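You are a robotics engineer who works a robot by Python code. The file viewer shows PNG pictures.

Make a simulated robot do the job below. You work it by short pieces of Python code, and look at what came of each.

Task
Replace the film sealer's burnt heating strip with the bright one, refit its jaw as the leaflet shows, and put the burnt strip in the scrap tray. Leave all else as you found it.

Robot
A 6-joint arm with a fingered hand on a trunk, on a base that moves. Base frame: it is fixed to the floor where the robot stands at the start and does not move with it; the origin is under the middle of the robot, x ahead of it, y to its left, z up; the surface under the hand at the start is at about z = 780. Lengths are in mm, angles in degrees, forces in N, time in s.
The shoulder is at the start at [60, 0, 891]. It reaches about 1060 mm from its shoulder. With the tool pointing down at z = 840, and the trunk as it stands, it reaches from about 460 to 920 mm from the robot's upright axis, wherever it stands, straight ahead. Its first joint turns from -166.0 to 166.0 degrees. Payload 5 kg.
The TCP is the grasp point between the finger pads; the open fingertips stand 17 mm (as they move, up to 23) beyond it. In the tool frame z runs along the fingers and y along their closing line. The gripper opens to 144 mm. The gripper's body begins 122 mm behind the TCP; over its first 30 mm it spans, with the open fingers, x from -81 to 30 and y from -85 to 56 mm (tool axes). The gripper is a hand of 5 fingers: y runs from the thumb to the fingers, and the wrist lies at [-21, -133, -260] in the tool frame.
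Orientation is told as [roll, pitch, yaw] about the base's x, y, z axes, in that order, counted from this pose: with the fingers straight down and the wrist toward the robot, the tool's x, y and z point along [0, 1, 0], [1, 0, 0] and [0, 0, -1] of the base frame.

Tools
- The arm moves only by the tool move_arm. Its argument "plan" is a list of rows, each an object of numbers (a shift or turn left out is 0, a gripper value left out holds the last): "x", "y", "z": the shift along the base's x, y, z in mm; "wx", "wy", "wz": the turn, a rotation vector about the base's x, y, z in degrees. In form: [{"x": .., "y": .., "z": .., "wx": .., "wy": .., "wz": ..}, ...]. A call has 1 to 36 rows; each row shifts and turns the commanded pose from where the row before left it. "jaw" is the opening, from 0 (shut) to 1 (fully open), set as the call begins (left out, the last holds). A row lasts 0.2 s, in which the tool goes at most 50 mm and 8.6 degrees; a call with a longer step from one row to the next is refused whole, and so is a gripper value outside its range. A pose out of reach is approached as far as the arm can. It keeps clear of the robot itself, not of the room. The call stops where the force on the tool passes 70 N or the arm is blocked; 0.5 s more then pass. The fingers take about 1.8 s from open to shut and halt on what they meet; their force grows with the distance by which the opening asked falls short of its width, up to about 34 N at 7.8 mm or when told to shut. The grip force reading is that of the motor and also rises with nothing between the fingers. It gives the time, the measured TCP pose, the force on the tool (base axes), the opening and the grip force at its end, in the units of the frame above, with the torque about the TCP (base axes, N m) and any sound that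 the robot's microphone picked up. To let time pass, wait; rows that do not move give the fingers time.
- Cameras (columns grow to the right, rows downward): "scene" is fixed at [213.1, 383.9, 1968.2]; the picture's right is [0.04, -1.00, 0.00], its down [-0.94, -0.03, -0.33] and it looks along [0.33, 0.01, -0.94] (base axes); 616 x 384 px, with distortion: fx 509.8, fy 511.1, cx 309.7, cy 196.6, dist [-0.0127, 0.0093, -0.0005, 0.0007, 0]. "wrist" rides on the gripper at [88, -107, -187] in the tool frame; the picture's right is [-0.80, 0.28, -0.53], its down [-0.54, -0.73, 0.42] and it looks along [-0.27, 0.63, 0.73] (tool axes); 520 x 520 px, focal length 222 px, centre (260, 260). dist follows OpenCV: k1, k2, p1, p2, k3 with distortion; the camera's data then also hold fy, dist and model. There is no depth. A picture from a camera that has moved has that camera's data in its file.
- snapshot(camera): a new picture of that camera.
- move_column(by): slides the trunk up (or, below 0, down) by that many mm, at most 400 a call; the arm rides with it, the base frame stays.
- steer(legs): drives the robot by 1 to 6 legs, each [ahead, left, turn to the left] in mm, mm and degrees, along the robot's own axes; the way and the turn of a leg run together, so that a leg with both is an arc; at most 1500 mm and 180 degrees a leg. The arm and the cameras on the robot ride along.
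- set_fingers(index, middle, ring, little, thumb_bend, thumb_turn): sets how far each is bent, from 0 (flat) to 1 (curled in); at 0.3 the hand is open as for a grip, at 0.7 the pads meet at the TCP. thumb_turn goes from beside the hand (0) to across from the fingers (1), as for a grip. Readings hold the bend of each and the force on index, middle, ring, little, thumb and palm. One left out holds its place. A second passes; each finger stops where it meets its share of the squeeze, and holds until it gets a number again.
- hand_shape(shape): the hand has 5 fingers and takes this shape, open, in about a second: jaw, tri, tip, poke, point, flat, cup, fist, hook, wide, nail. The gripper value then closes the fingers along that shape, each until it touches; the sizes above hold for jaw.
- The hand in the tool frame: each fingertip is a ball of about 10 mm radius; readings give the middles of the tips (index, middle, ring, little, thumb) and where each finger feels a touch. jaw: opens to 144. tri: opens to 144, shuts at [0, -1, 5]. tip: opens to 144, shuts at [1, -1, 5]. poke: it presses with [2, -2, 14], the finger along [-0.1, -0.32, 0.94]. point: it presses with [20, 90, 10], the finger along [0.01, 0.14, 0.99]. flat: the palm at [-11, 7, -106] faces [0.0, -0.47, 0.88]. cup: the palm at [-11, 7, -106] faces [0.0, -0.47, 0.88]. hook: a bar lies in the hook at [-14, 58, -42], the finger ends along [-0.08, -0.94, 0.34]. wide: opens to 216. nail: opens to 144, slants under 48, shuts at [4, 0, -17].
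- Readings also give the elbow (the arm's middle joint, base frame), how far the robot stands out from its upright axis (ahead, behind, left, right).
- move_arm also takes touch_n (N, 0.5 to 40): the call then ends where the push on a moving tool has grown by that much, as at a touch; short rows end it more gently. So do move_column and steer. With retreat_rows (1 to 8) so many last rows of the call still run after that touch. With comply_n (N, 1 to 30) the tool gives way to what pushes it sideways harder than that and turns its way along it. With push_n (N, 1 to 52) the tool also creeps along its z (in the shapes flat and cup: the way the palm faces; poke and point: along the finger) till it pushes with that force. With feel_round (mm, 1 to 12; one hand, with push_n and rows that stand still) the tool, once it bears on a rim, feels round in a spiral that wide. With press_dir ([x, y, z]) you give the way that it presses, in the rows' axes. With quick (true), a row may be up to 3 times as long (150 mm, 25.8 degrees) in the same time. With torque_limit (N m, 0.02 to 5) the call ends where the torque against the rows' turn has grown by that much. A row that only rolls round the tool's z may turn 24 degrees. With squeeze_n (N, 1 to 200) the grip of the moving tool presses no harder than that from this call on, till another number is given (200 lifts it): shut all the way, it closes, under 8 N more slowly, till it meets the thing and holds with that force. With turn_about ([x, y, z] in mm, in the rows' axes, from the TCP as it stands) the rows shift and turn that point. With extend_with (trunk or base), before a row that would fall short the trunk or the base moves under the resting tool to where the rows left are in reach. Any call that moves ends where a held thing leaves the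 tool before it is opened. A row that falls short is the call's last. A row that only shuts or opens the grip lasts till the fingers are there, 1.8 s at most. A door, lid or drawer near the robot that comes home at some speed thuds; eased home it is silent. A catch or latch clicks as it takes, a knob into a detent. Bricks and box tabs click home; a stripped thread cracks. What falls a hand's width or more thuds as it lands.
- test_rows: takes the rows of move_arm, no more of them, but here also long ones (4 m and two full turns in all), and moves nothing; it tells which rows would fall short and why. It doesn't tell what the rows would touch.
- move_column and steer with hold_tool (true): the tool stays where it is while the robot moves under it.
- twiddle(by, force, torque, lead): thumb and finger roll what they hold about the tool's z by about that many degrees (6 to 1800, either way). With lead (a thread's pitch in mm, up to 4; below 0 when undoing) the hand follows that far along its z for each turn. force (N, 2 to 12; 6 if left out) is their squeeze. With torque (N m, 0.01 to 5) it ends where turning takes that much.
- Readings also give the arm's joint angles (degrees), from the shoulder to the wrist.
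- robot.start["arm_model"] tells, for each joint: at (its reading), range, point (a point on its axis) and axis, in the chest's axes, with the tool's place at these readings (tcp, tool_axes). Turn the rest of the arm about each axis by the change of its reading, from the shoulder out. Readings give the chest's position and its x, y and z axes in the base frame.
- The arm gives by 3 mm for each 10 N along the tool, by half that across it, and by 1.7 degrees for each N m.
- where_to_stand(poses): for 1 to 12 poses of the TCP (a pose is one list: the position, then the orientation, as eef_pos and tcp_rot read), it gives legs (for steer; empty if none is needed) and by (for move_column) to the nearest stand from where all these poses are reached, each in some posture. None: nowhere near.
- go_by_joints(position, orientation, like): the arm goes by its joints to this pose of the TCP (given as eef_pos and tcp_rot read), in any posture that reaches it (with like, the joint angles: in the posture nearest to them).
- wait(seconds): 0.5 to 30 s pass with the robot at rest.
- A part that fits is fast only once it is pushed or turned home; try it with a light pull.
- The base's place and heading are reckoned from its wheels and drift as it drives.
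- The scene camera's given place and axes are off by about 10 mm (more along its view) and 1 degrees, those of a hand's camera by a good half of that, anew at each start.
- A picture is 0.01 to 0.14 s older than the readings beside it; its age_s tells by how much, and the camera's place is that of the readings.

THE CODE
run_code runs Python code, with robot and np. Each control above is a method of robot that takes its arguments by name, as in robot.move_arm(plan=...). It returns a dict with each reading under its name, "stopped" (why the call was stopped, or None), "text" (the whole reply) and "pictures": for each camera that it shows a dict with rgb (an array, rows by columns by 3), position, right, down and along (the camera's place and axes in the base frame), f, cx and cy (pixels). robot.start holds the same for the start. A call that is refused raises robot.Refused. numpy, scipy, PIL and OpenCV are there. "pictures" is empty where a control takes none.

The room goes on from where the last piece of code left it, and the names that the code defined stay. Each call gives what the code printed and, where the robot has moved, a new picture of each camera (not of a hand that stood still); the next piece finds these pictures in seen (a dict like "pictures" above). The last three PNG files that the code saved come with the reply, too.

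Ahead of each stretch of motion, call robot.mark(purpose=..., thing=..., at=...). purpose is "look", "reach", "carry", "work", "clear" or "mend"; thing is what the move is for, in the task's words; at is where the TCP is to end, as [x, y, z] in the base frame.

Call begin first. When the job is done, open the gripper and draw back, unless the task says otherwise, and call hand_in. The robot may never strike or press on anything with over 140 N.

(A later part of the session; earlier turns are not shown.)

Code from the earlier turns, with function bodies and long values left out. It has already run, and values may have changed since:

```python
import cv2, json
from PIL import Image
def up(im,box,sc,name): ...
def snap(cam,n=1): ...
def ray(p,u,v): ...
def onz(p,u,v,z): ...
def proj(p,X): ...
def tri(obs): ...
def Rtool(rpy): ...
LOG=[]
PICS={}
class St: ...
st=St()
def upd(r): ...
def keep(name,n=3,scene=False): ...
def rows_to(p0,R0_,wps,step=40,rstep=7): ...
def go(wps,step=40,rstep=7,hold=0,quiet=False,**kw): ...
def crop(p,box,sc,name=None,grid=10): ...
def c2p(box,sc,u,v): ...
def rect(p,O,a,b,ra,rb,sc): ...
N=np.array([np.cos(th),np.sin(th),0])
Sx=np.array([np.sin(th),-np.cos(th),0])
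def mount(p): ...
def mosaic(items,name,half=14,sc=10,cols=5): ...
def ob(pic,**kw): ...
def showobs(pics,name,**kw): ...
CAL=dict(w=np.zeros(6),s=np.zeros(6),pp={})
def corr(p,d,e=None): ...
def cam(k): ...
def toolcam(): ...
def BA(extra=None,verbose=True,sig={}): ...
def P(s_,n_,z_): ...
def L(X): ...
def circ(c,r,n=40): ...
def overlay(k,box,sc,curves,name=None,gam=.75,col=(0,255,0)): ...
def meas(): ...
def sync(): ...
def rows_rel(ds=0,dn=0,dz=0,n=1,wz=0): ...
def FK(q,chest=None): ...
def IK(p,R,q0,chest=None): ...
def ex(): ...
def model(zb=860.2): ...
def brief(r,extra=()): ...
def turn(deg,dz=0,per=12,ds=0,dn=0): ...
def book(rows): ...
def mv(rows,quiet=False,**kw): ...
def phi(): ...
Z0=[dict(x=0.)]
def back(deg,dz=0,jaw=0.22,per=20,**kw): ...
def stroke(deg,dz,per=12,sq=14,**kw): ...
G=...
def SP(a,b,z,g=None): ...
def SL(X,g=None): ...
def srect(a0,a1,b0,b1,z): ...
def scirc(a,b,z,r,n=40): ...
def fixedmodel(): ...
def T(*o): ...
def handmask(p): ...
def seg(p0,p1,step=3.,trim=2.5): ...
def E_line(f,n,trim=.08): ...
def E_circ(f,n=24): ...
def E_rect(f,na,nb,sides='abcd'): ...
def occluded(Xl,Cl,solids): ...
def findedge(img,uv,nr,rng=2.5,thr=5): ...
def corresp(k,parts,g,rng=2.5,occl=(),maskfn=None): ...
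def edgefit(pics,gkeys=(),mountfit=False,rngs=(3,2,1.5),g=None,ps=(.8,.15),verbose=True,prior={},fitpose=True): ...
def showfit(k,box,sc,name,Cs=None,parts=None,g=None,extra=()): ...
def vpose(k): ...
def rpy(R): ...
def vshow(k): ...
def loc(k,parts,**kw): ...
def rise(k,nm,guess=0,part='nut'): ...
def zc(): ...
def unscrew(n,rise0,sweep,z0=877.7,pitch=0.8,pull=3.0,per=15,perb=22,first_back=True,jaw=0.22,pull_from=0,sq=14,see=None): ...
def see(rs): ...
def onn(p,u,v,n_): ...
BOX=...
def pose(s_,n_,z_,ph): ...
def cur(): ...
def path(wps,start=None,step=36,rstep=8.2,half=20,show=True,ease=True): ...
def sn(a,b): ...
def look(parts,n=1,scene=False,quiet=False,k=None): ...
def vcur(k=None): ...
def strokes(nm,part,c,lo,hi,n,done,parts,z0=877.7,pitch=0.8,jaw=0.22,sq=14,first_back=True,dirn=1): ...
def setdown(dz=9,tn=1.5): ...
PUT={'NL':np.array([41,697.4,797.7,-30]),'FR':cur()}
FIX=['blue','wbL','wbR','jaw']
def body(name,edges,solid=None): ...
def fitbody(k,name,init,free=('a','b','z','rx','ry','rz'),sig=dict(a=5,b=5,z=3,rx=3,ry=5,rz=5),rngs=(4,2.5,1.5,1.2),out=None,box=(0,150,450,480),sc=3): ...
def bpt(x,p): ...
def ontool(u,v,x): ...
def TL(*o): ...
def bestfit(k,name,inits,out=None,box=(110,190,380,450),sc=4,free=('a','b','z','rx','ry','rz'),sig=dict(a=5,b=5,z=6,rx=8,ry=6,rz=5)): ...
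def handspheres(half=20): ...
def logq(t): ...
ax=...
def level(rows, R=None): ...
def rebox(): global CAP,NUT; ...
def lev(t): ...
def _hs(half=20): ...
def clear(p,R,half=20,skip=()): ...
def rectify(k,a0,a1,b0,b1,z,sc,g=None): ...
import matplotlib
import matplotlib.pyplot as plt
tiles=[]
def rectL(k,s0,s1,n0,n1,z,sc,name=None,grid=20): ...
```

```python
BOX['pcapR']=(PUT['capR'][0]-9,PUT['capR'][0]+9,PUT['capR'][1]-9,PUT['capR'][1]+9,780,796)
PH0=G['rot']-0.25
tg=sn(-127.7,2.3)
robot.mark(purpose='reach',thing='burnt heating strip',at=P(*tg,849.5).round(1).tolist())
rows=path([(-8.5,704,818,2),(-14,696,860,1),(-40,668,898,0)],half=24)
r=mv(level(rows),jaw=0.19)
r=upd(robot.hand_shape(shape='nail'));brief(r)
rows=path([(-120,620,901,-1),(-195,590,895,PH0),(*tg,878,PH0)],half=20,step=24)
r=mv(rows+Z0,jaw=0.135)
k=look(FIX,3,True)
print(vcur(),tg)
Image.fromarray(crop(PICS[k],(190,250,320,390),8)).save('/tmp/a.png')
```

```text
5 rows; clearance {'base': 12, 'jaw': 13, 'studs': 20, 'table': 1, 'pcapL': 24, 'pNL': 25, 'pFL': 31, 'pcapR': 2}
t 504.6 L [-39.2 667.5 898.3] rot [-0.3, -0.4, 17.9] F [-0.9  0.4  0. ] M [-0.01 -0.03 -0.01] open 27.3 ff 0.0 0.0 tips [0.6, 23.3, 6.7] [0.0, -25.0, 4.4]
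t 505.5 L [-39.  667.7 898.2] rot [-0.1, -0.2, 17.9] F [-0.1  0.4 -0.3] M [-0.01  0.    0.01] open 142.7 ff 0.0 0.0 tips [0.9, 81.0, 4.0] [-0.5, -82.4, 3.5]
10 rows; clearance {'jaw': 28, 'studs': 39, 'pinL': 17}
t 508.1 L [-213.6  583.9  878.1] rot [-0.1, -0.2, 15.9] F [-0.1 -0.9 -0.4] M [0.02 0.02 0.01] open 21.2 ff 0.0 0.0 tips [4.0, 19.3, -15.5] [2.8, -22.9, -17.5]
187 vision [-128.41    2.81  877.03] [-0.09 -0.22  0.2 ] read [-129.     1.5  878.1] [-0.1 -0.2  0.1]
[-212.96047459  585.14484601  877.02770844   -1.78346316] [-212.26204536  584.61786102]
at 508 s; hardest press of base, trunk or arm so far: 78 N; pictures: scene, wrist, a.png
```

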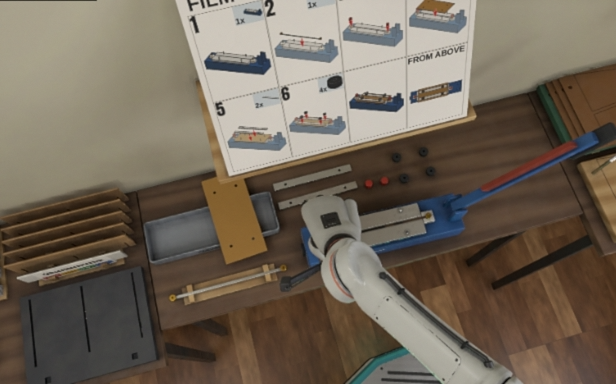

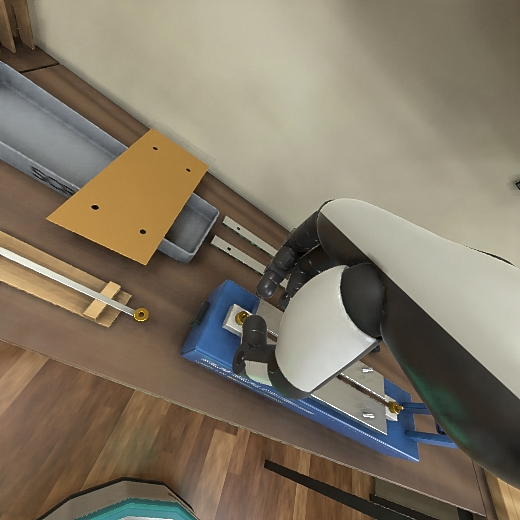

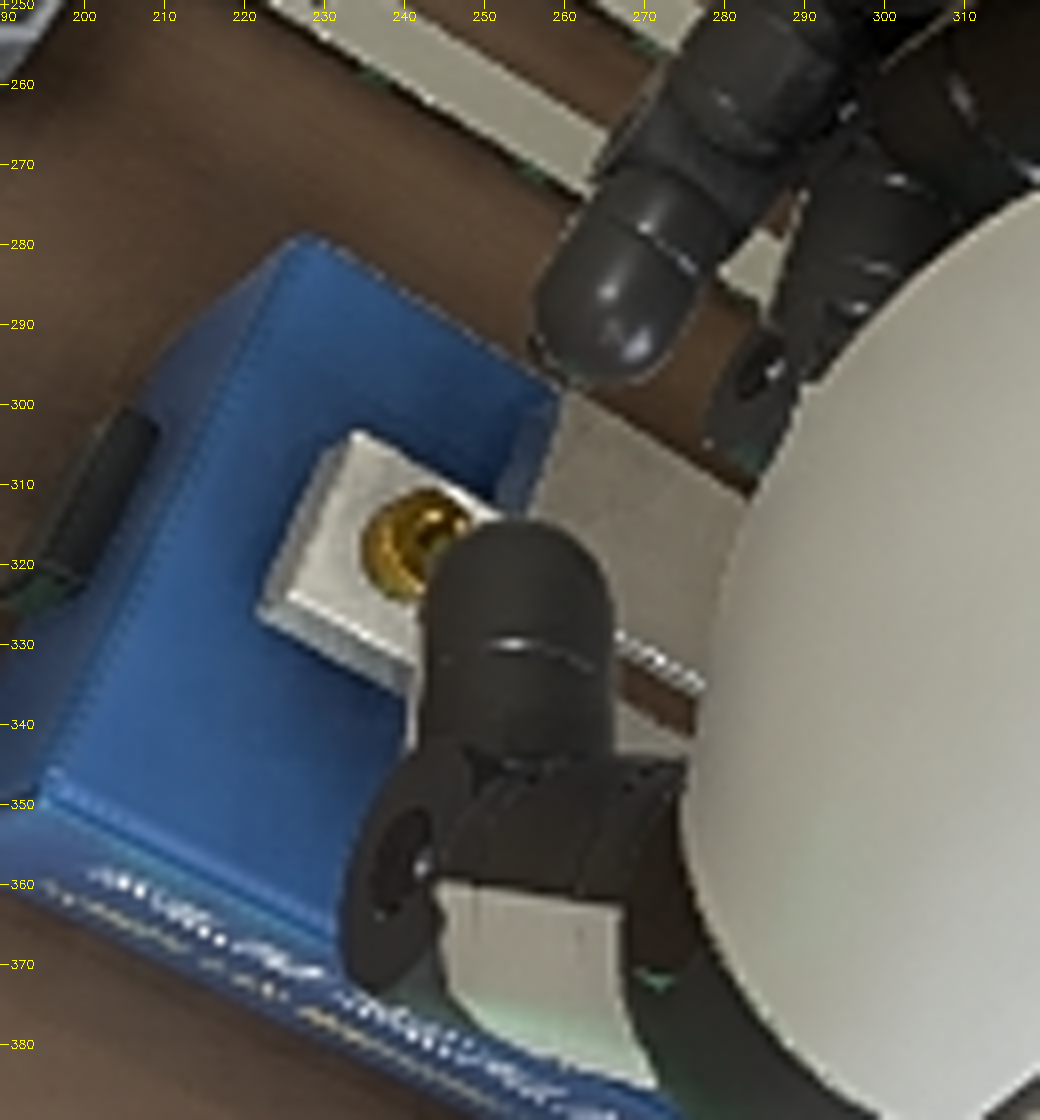

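```python
X,res=tri([(cam('182b'),121.8,135.6),(cam('187'),244.3,315.2)]);print('pin top',SL(X).round(1),res)
X,res=tri([(cam('182b'),121.5,141.3),(cam('187'),242.0,317.0)]);print('eyelet top',SL(X).round(1),res)
print('cover corner',L(onz(cam('187'),47.5,218.3,811)).round(1),L(onz(cam('187'),145.5,264.5,811)).round(1))
v=vcur();d=np.r_[tg,849.3]-v[:3]
r=mv(rows_rel(d[0],d[1],-10,1)+rows_rel(0,0,d[2]+10,4),touch_n=2)
k=look(FIX,2)
Image.fromarray(crop(PICS[k],(190,250,320,390),8)).save('/tmp/a.png')
```

```text
pin top [-1.325e+02 -2.000e-01  8.676e+02] [array([-0.7,  0.2]), array([ 0.5, -0.7])]
eyelet top [-1.314e+02 -2.000e-01  8.604e+02] [array([-0.4,  0.1]), array([ 0.2, -0.4])]
cover corner [-427.8  597.3  811. ] [-329.6  604.4  811. ]
t 509.6 L [-213.8  583.   849.4] rot [0.0, 0.0, 15.5] F [-0.5  0.5  1. ] M [-0.03 -0.    0.  ] open 19.1 ff 0.0 0.1 tips [4.0, 19.3, -15.5] [2.6, -21.1, -17.6]
188 vision [-130.      2.46  849.47] [-0.14 -0.1  -0.31] read [-1.292e+02  6.000e-01  8.494e+02] [ 0.   0.  -0.3]
at 510 s; hardest press of base, trunk or arm so far: 78 N; pictures: scene, wrist, a.png
```

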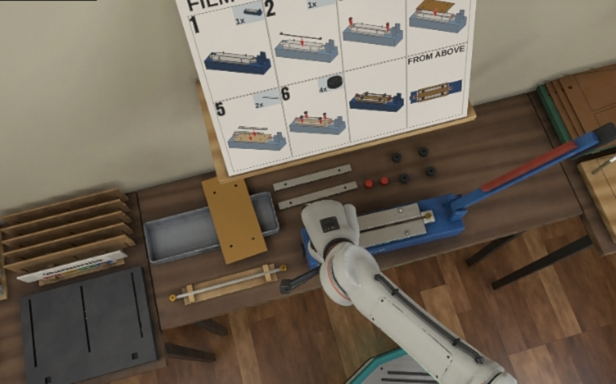

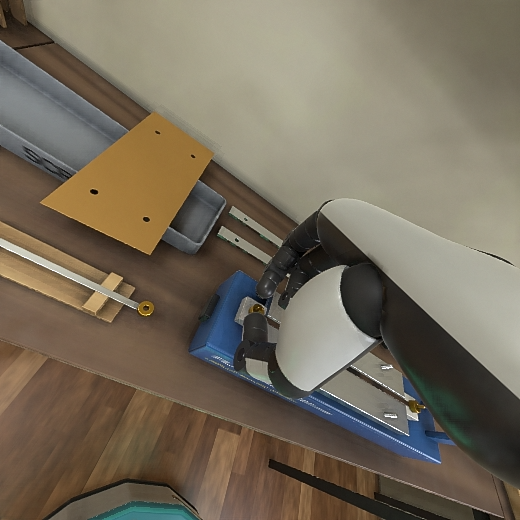

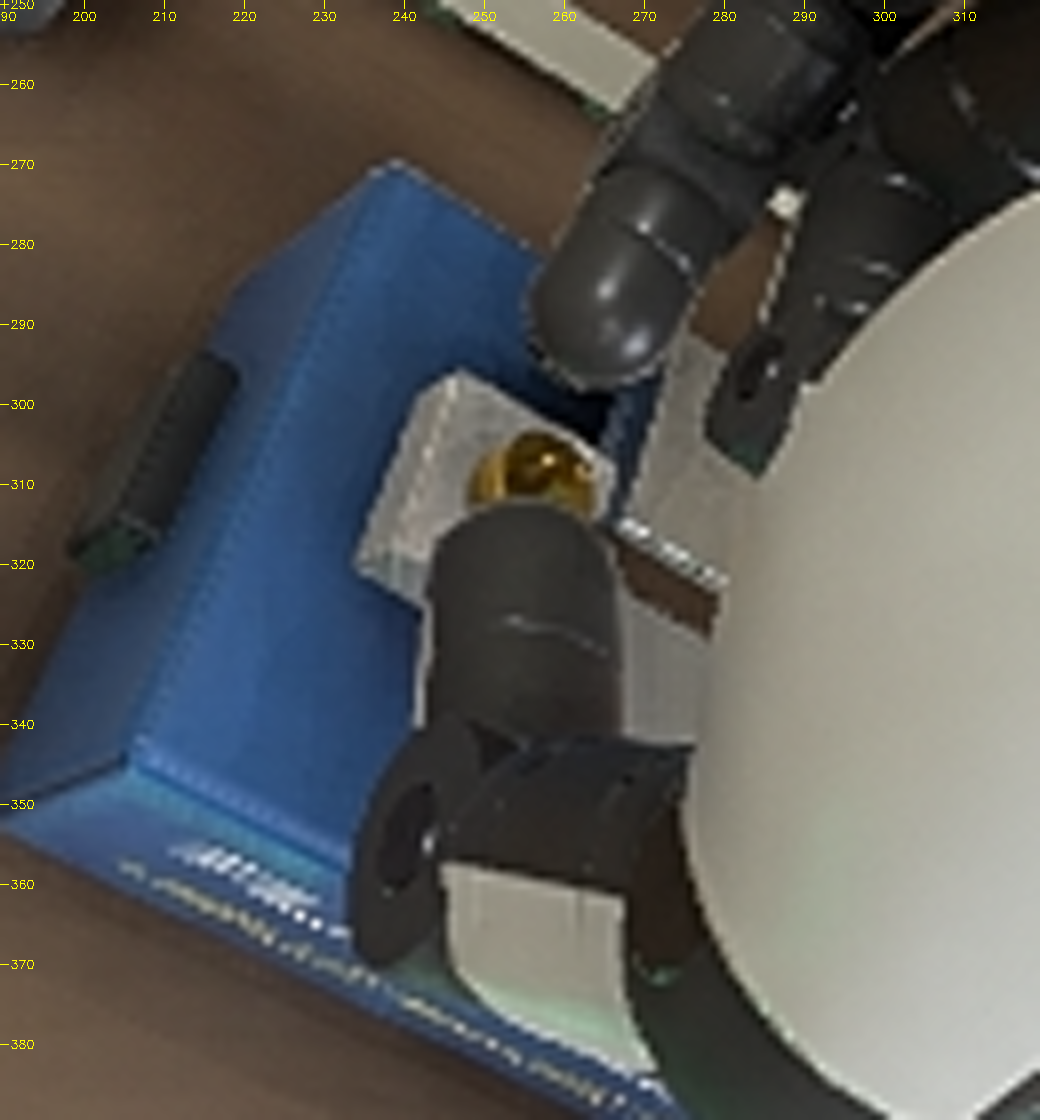

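```python
def intool(u,v,tz):
    o,d=ray(toolcam(),u,v);return o+d*(tz-o[2])/d[2]
def tcirc(x,y,z,r): 
    t=np.linspace(0,2*np.pi,40);return np.c_[x+r*np.cos(t),y+r*np.sin(t),np.full(40,z)]
def toolover(k,box,sc,curves,name=None,gam=.75):
    o=crop(PICS[k],box,sc);o=(255*(o/255.)**gam).astype(np.uint8)
    for c in curves:
        uv=(proj(toolcam(),c)-box[:2]+.5)*sc-.5
        if len(uv)==1: cv2.drawMarker(o,tuple(int(round(x)) for x in uv[0]),(0,255,0),cv2.MARKER_CROSS,9,1)
        else: cv2.polylines(o,[np.round(uv*16).astype(np.int32)],False,(0,255,0),1,cv2.LINE_AA,4)
    if name: Image.fromarray(o).save(name)
    return o
keep('188b',10);CAL['pp']['188b']=CAL['pp']['188'].copy();PICS['188b']['shape']='nail'
print(intool(257.5,309.3,-10.5))
tp=st.r['fingertips']
a=toolover('188b',(235,275,285,335),14,[tcirc(1,-2,-10.5,7),tcirc(1,-2,-3.5,7),np.array([tp[0]]),np.array([tp[4]]),np.array([[-2,12,-6.5],[8,12,-6.5]]),np.array([[-2,-13.5,-7],[8,-13.5,-7]])])
b=toolover('188b',(235,275,285,335),14,[])
Image.fromarray(np.hstack([a,b])).save('/tmp/a.png')
```

```text
[  1.45508614  -1.24123699 -10.5       ]
at 510 s; hardest press of base, trunk or arm so far: 78 N; pictures: a.png
```

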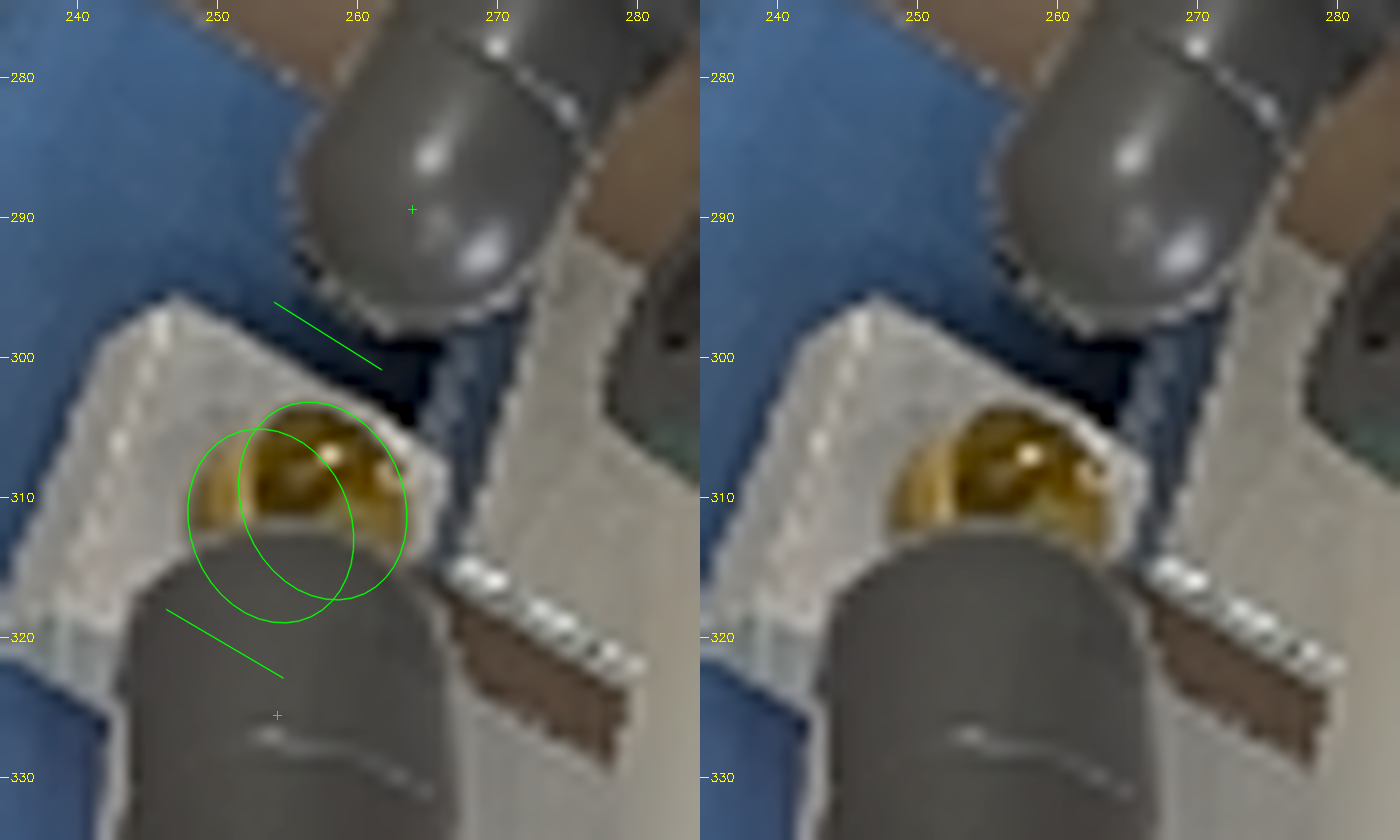

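```python
robot.mark(purpose='work',thing='burnt heating strip',at=P(*sn(-127,-22),852).round(1).tolist())
r=mv(rows_rel(2,0,0,1)+Z0*7,jaw=0,squeeze_n=7.9)
k1=look(FIX,2)
r=mv(rows_rel(0,0,8,3),touch_n=4)
k=look(FIX,3,True)
Image.fromarray(np.hstack([crop(PICS[k1],(220,270,300,350),8),crop(PICS[k],(220,270,300,350),8)])).save('/tmp/a.png')
Image.fromarray(np.hstack([crop(PICS[k1],(370,360,450,440),8),crop(PICS[k],(370,360,450,440),8)])).save('/tmp/b.png')
```

```text
t 511.3 L [-210.7  583.2  850.3] rot [0.0, -0.1, 15.5] F [-0.2 -0.2  0.9] M [ 0.02  0.02 -0.01] open 5.1 ff 4.1 4.2 tips [5.1, 12.6, -14.8] [2.8, -17.4, -17.0]
   + touch [[1.9, 4.5, -7.7], None, None, None, [1.2, -9.0, -6.7]]
189 vision [-128.49    1.56  850.84] [-0.05 -0.14 -0.29] read [-126.1    1.   850.3] [ 0.  -0.1 -0.3]
t 512.3 L [-211.7  583.3  858.4] rot [0.0, 0.0, 15.5] F [-2.  -1.  -0.9] M [ 0.02 -0.03  0.01] open 4.3 ff 3.3 3.6 tips [4.9, 10.1, -15.5] [2.8, -17.4, -17.0]
   + touch [[2.3, 4.6, -7.3], None, None, None, [1.7, -9.1, -7.1]]
190 vision [-127.91    2.23  858.  ] [-0.08 -0.2  -0.3 ] read [-127.1    1.   858.4] [ 0.   0.  -0.3]
at 512 s; hardest press of base, trunk or arm so far: 78 N; pictures: scene, wrist, a.png, b.png
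```

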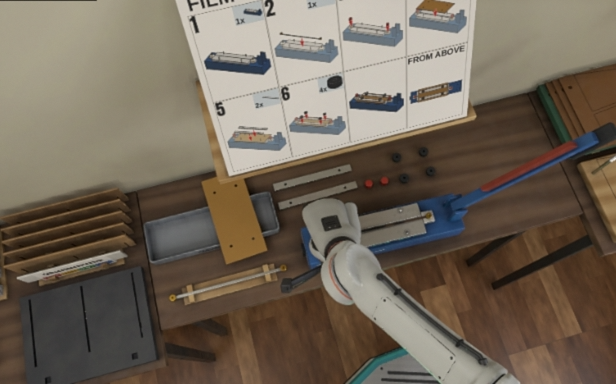

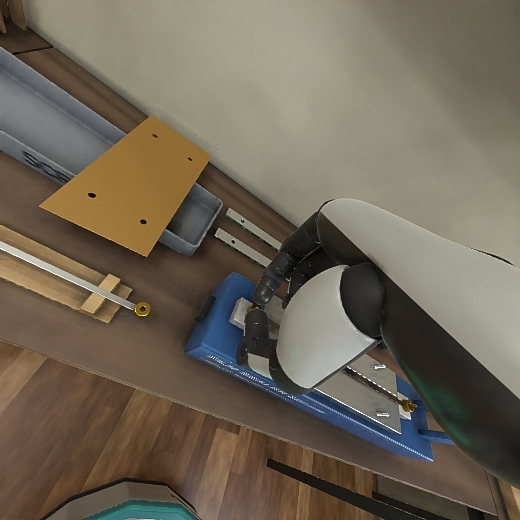

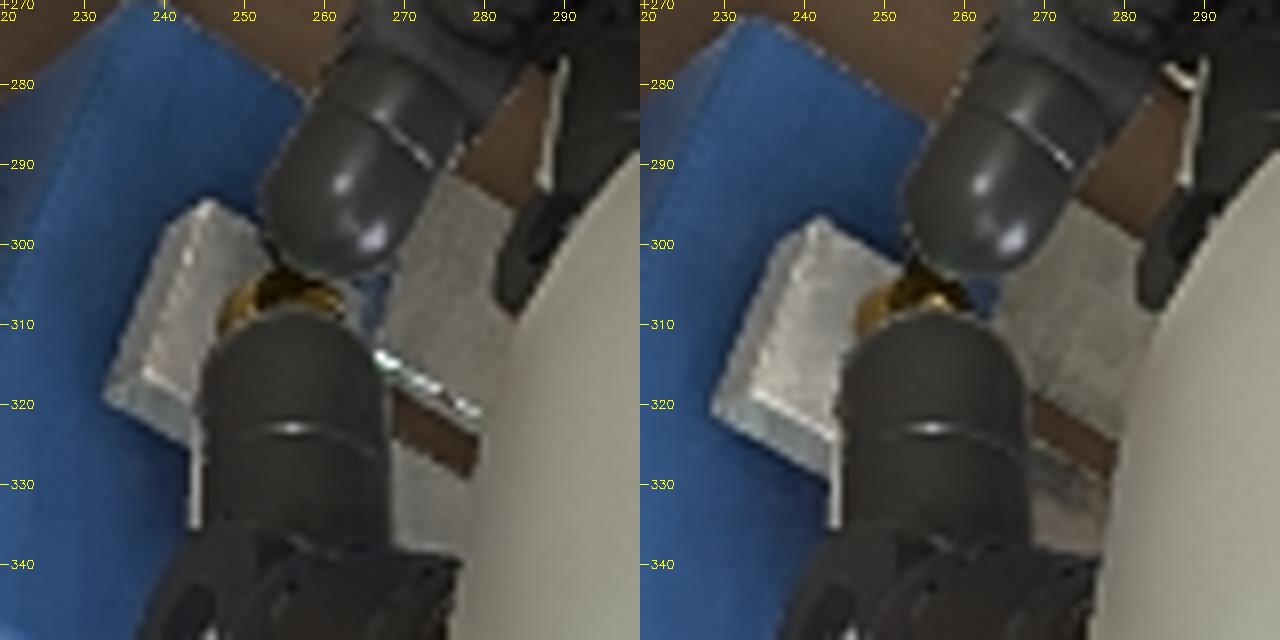

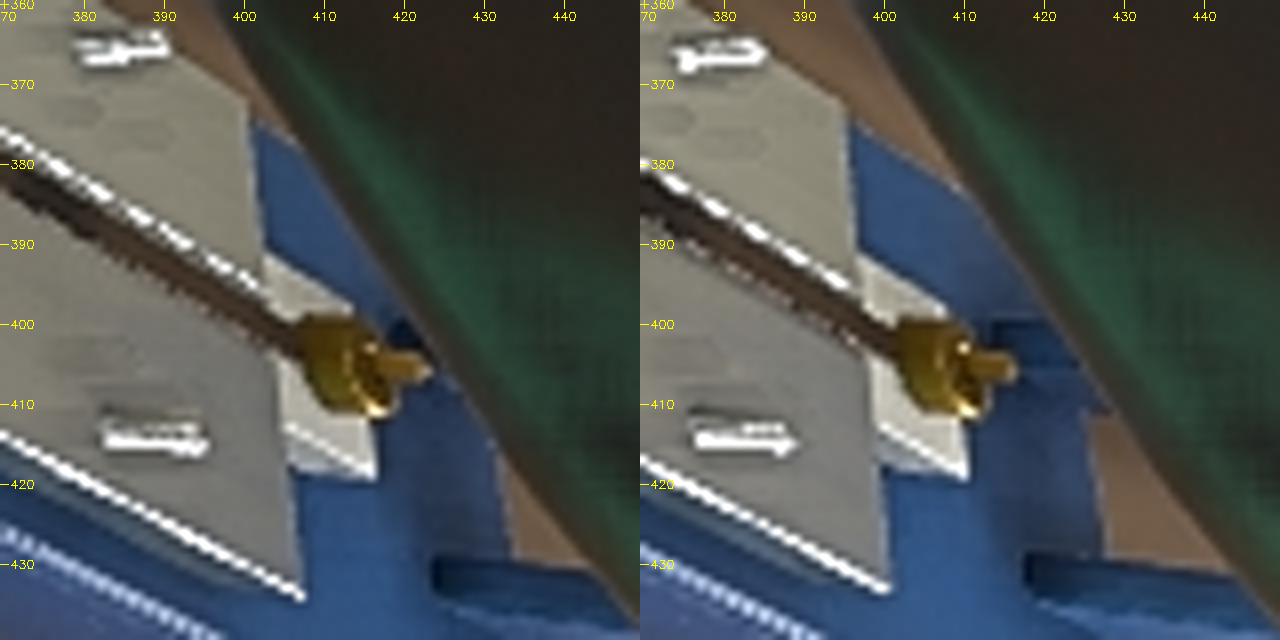

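```python
r=mv(rows_rel(-0.3,0,13,4),touch_n=4)
k=look(FIX,3,True)
Image.fromarray(np.hstack([crop(PICS[k],(220,270,300,350),8),crop(PICS[k],(360,360,440,440),8)])).save('/tmp/a.png')
```

```text
t 513.5 L [-211.8  584.1  873.3] rot [0.0, -0.1, 15.5] F [ 1.2 -0.4 -1. ] M [-0.   -0.01 -0.01] open 4.5 ff 3.7 3.5 tips [4.9, 10.1, -15.5] [2.8, -17.4, -17.0]
   + touch [[1.6, 4.3, -6.6], None, None, None, [2.1, -8.9, -7.6]]
191 vision [-126.11    2.3   871.25] [-0.02 -0.25 -0.3 ] read [-127.2    1.8  873.3] [ 0.  -0.1 -0.3]
at 514 s; hardest press of base, trunk or arm so far: 78 N; pictures: scene, wrist, a.png
```

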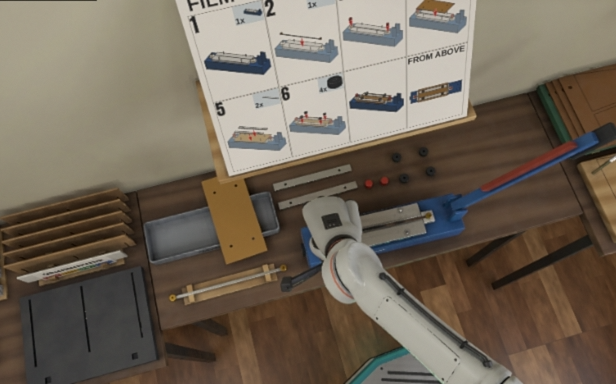

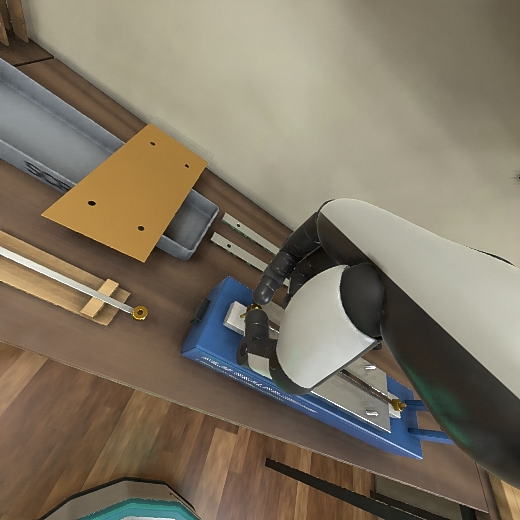

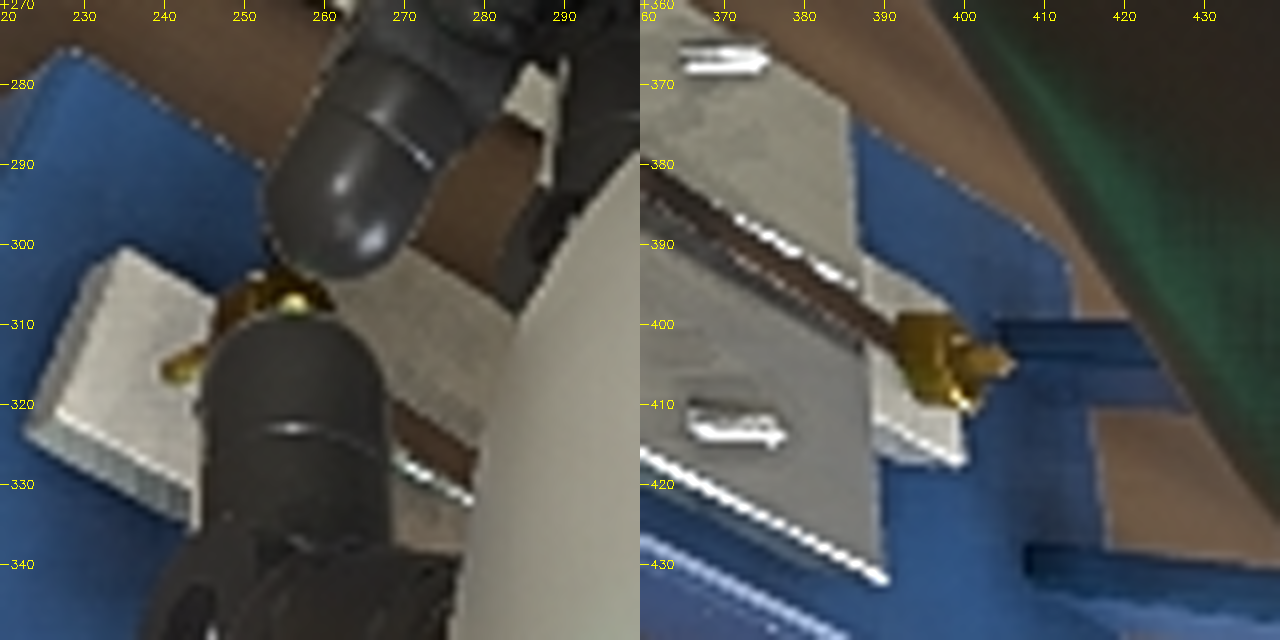

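```python
def rows_ab(da=0,db=0,dz=0,n=1,wz=0):
    d=sn(da,db)-sn(0,0);return rows_rel(d[0],d[1],dz,n,wz)
r=mv(rows_ab(0.1,-8,0,2,1.8)+rows_ab(0.6,-16,-2,3,3.5)+rows_ab(0,0,-7,3),touch_n=2)
k=look(FIX,3,True)
Image.fromarray(crop(PICS[k],(200,260,450,450),5)).save('/tmp/a.png')
```

```text
t 515.5 L [-212.8  560.3  861.6] rot [0.0, 0.1, 20.8] F [0.1 0.2 0.2] M [-0.03 -0.01  0.03] open 4.4 ff 3.8 3.5 tips [4.9, 10.1, -15.5] [2.8, -17.4, -17.0]
   + touch [[2.7, 5.6, -7.2], None, None, None, [1.0, -9.8, -7.2]]
192 vision [-127.    -21.17  861.46] [0.09 0.18 5.14] read [-127.5  -22.   861.6] [0.  0.1 5. ]
at 516 s; hardest press of base, trunk or arm so far: 78 N; pictures: scene, wrist, a.png
```

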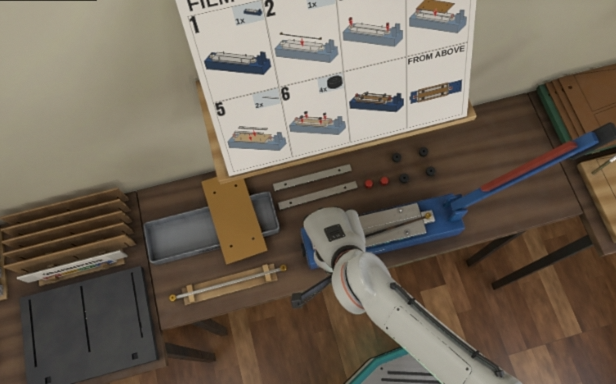

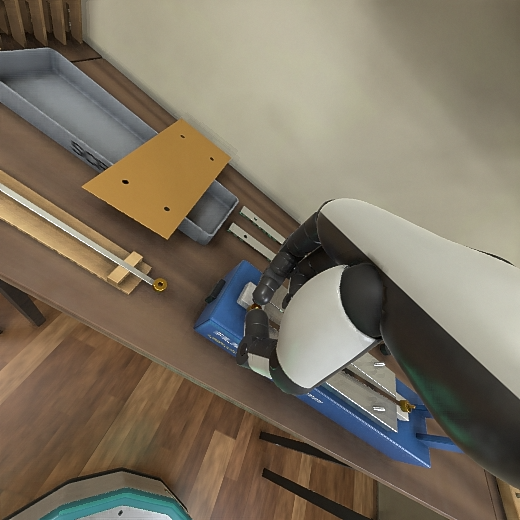

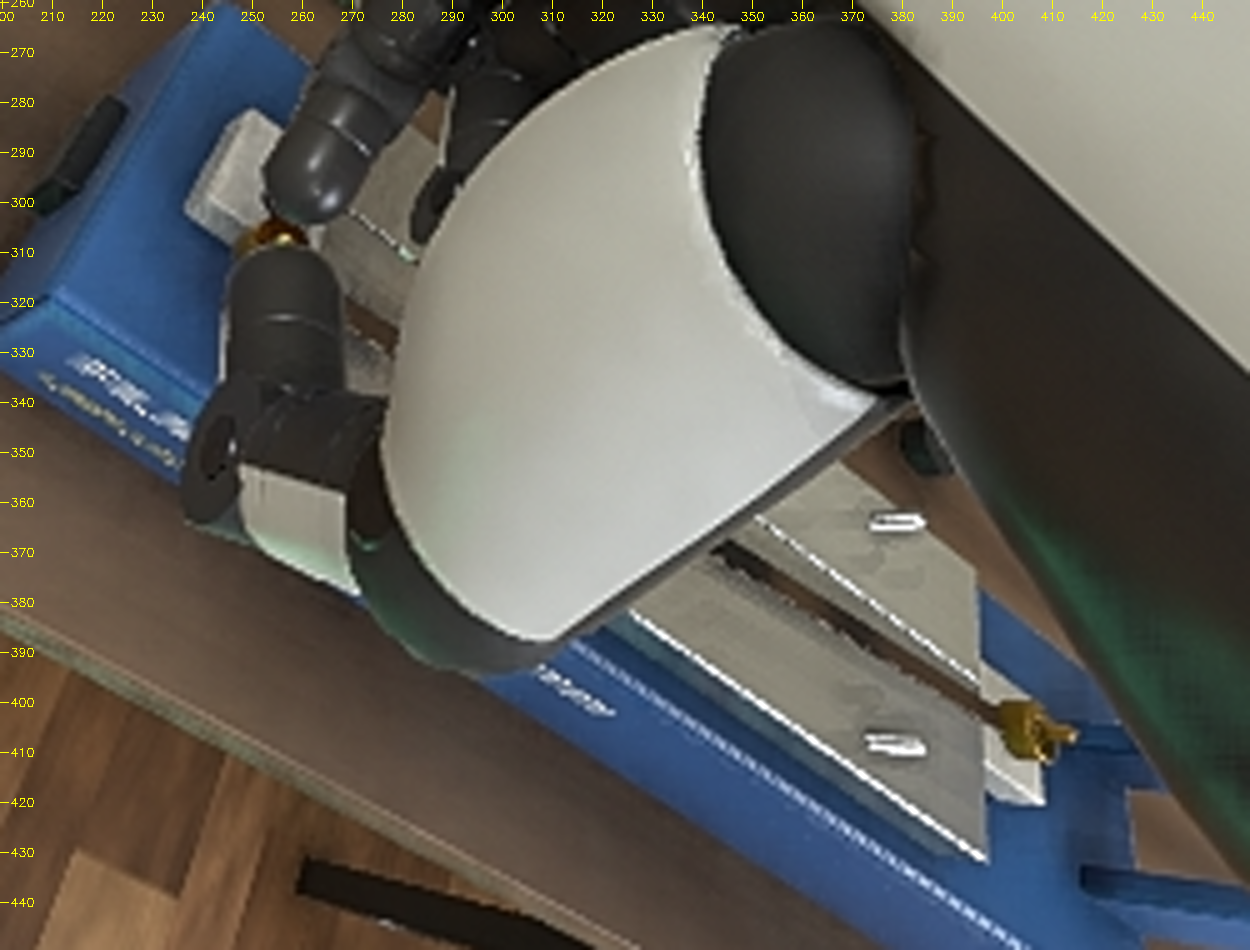

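```python
r=mv(rows_ab(0,-0.5,-8,5),touch_n=1.3)
k=look(FIX,2)
```

```text
t 516.7 L [-212.4  560.   860.1] rot [0.0, 0.0, 20.8] F [-0.2 -0.  -0.3] M [ 0.02 -0.01  0.01] open 4.5 ff 4.7 3.8 tips [4.9, 10.1, -15.5] [2.8, -17.4, -17.0]
   STOP stopped in row 4: the force on the tool changed by as much as was asked; the commanded pose now lies on the row's line, as far along as the tool got
   + touch [[1.9, 7.1, -7.8], None, None, None, [1.6, -9.2, -7.5]]
193 vision [-127.09  -21.85  860.1 ] [0.11 0.12 5.05] read [-127.1  -22.3  860.1] [0. 0. 5.]
at 517 s; hardest press of base, trunk or arm so far: 78 N; pictures: scene, wrist
```

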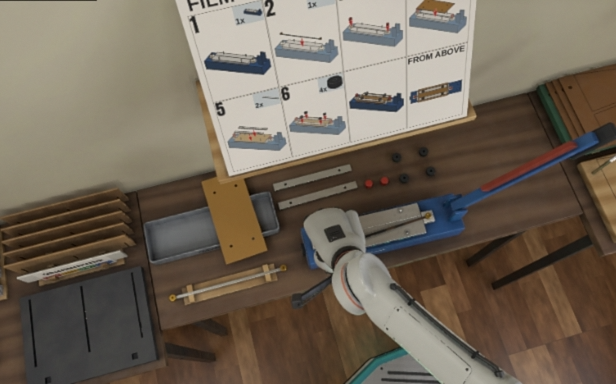

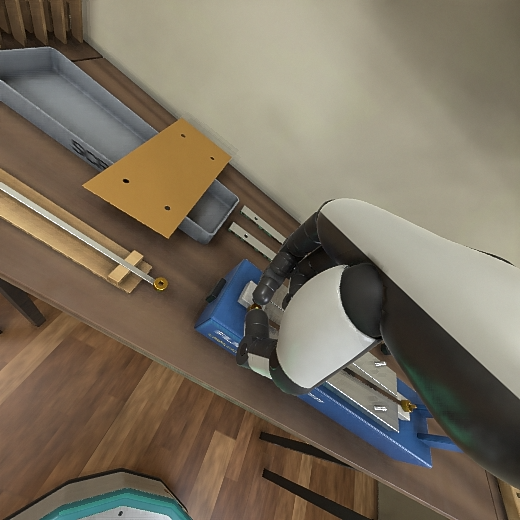

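```python
r=mv(rows_rel(0,0,0.8,1)+Z0*2,jaw=0.135)
k=look(FIX,2)
a=crop(PICS[k],(200,260,450,450),4)
tg=sn(-2,-12+2.3)
robot.mark(purpose='reach',thing='burnt heating strip',at=P(*tg,849.5).round(1).tolist())
ph=cur()[3]
rows=path([(*sn(-122,-21),878,ph),(*sn(-70,-15),882,ph),(*sn(-15,-10.5),876,ph),(*tg,866,ph)],half=20,step=26)
r=mv(rows+Z0)
k=look(FIX,4,True)
print(vcur(),tg)
Image.fromarray(a).save('/tmp/a.png')
Image.fromarray(crop(PICS[k],(60,190,420,440),4)).save('/tmp/b.png')
```

```text
t 518.6 L [-213.1  559.1  861.1] rot [0.0, 0.0, 20.8] F [-0.3 -0.1  2.5] M [ 0.07 -0.02  0.06] open 21.7 ff 2.8 0.1 tips [3.2, 22.3, -16.5] [3.3, -20.9, -16.5]
   + touch [[2.0, 22.0, -6.5], None, None, None, None]
194 vision [-127.12  -22.5   862.03] [ 0.19 -0.03  5.25] read [-127.8  -23.3  861.1] [0. 0. 5.]
7 rows; clearance {'base': 27, 'jaw': 12, 'studs': 4, 'pinL': -4}
t 520.5 L [-87.3 569.7 867.7] rot [0.1, 0.1, 20.9] F [ 0.3 -0.4  0.3] M [ 0.01  0.03 -0.01] open 19.6 ff 0.1 0.0 tips [4.0, 19.8, -16.2] [3.3, -20.9, -16.5]
195 vision [ -2.72  -7.82 867.06] [0.18 0.18 5.21] read [ -2.4  -8.8 867.7] [0.1 0.1 5.1]
[-87.64069582 570.72040522 867.06095648   3.23135658] [-86.98280693 568.81905037]
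at 520 s; hardest press of base, trunk or arm so far: 78 N; pictures: scene, wrist, a.png, b.png
```

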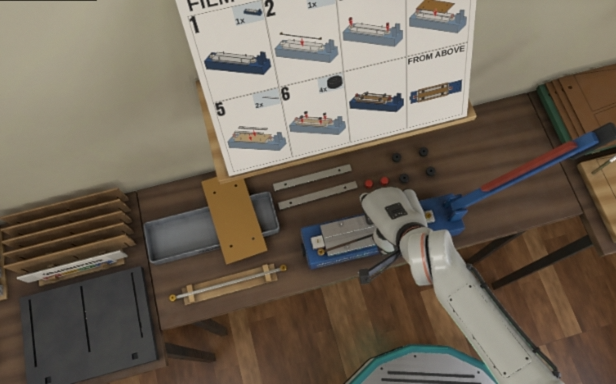

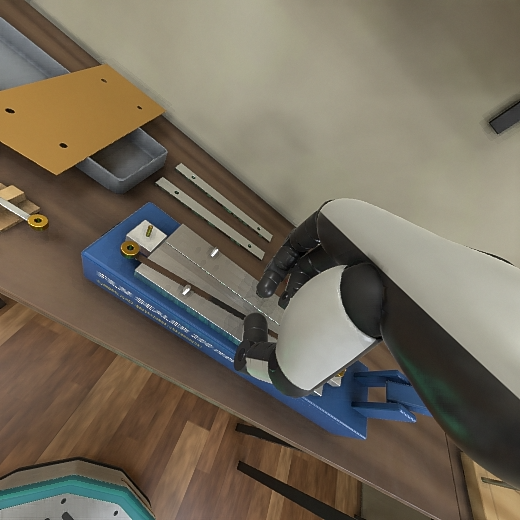

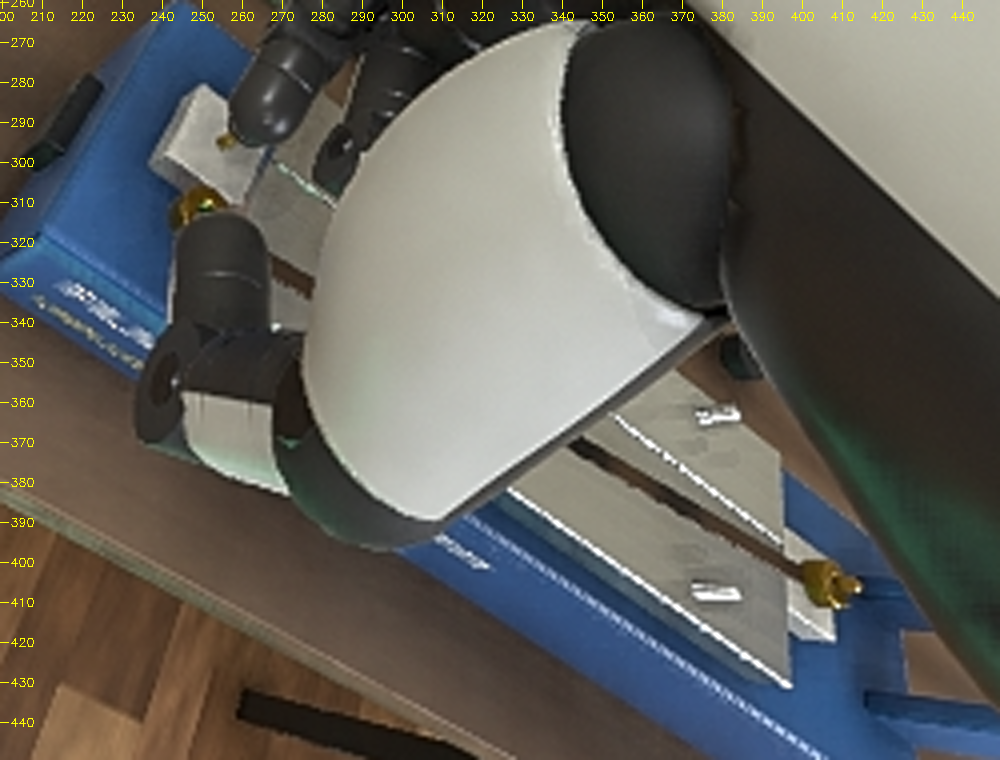

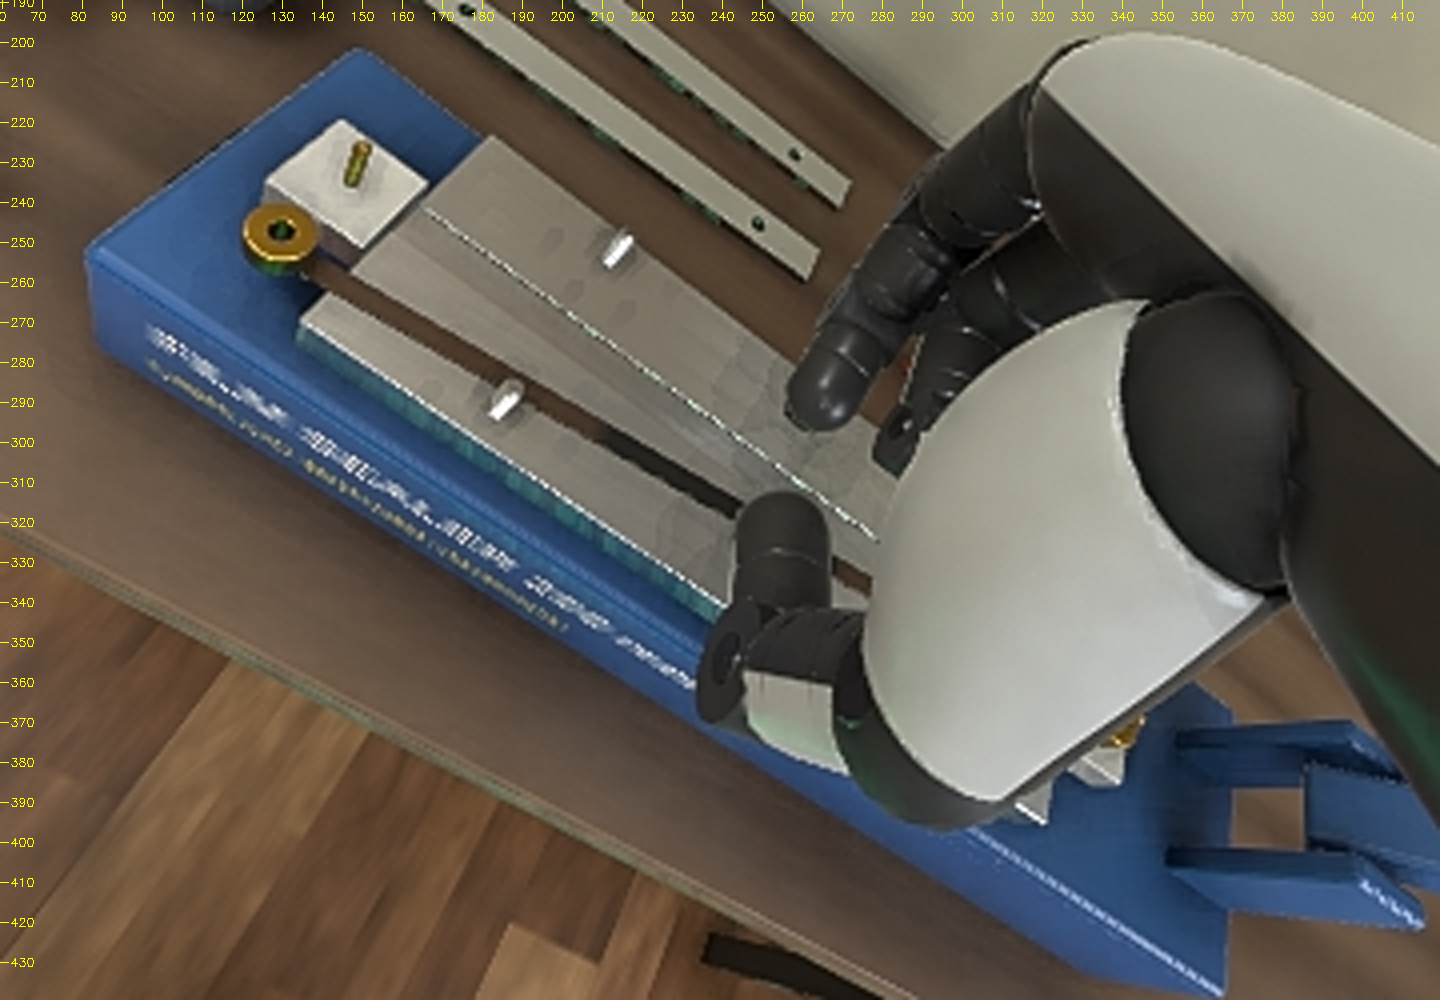

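```python
G.update(eyR=7.0,eyH=7.0,eyA=130.0,hoR=2.7,rbW=3.0,rbT=0.8)
body('T',[E_circ(lambda g:(-g['eyA'],0,g['eyH'],g['eyR']),24),E_circ(lambda g:(-g['eyA'],0,g['eyH'],g['hoR']),10),
          E_line(lambda g:((-120,-g['rbW'],g['rbT']/2),(120,-g['rbW'],g['rbT']/2)),48,.01),E_line(lambda g:((-120,g['rbW'],g['rbT']),(120,g['rbW'],g['rbT'])),48,.01),
          E_circ(lambda g:(g['eyA'],0,g['eyH'],g['eyR']),24)])
print(SL(onz(cam('195'),129.8,247.3,862.3)))
g=dict(G)
for q,v_ in zip(('a','b','z','rx','ry','rz'),(0.6,-12,855.3,0,0,5.3)): g['T'+q]=v_
C=edgefit({'195':['T']},gkeys=['Ta','Tb','Trz','eyR','hoR','rbW','eyH'],g=g,fitpose=False,rngs=(3,2,1.2))
showfit('195',(110,210,290,350),8,'/tmp/a.png',C,g=g)
print('pin base',SL(onz(cam('195'),147.3,234.5,853.1)))
for z in (867,868,869,870): print(z,SL(onz(cam('195'),150.0,226.0,z)).round(1))
keep('195b',10);CAL['pp']['195b']=CAL['pp']['195'].copy();PICS['195b']['shape']='nail'
crop(PICS['195b'],(115,215,170,265),18,'/tmp/b.png',5);
```

```text
[-130.26805682  -25.23746542  862.3       ]
{'Ta': (np.float64(-0.38), np.float64(0.13)), 'Tb': (np.float64(-12.89), np.float64(0.14)), 'Trz': (np.float64(5.75), np.float64(0.09)), 'eyR': (np.float64(7.05), np.float64(0.11)), 'hoR': (np.float64(2.31), np.float64(0.17)), 'rbW': (np.float64(3.03), np.float64(0.1)), 'eyH': (np.float64(8.53), np.float64(0.26))}
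195 n 93 mad 0.11 [ 0.16 -0.85 -0.45  0.04  0.1  -0.06]
pin base [-1.31098321e+02  2.13109997e-01  8.53100000e+02]
867 [-131.6    1.1  867. ]
868 [-1.313e+02  5.000e-01  8.680e+02]
869 [-1.31e+02 -1.00e-01  8.69e+02]
870 [-1.308e+02 -7.000e-01  8.700e+02]
at 520 s; hardest press of base, trunk or arm so far: 78 N; pictures: a.png, b.png
```

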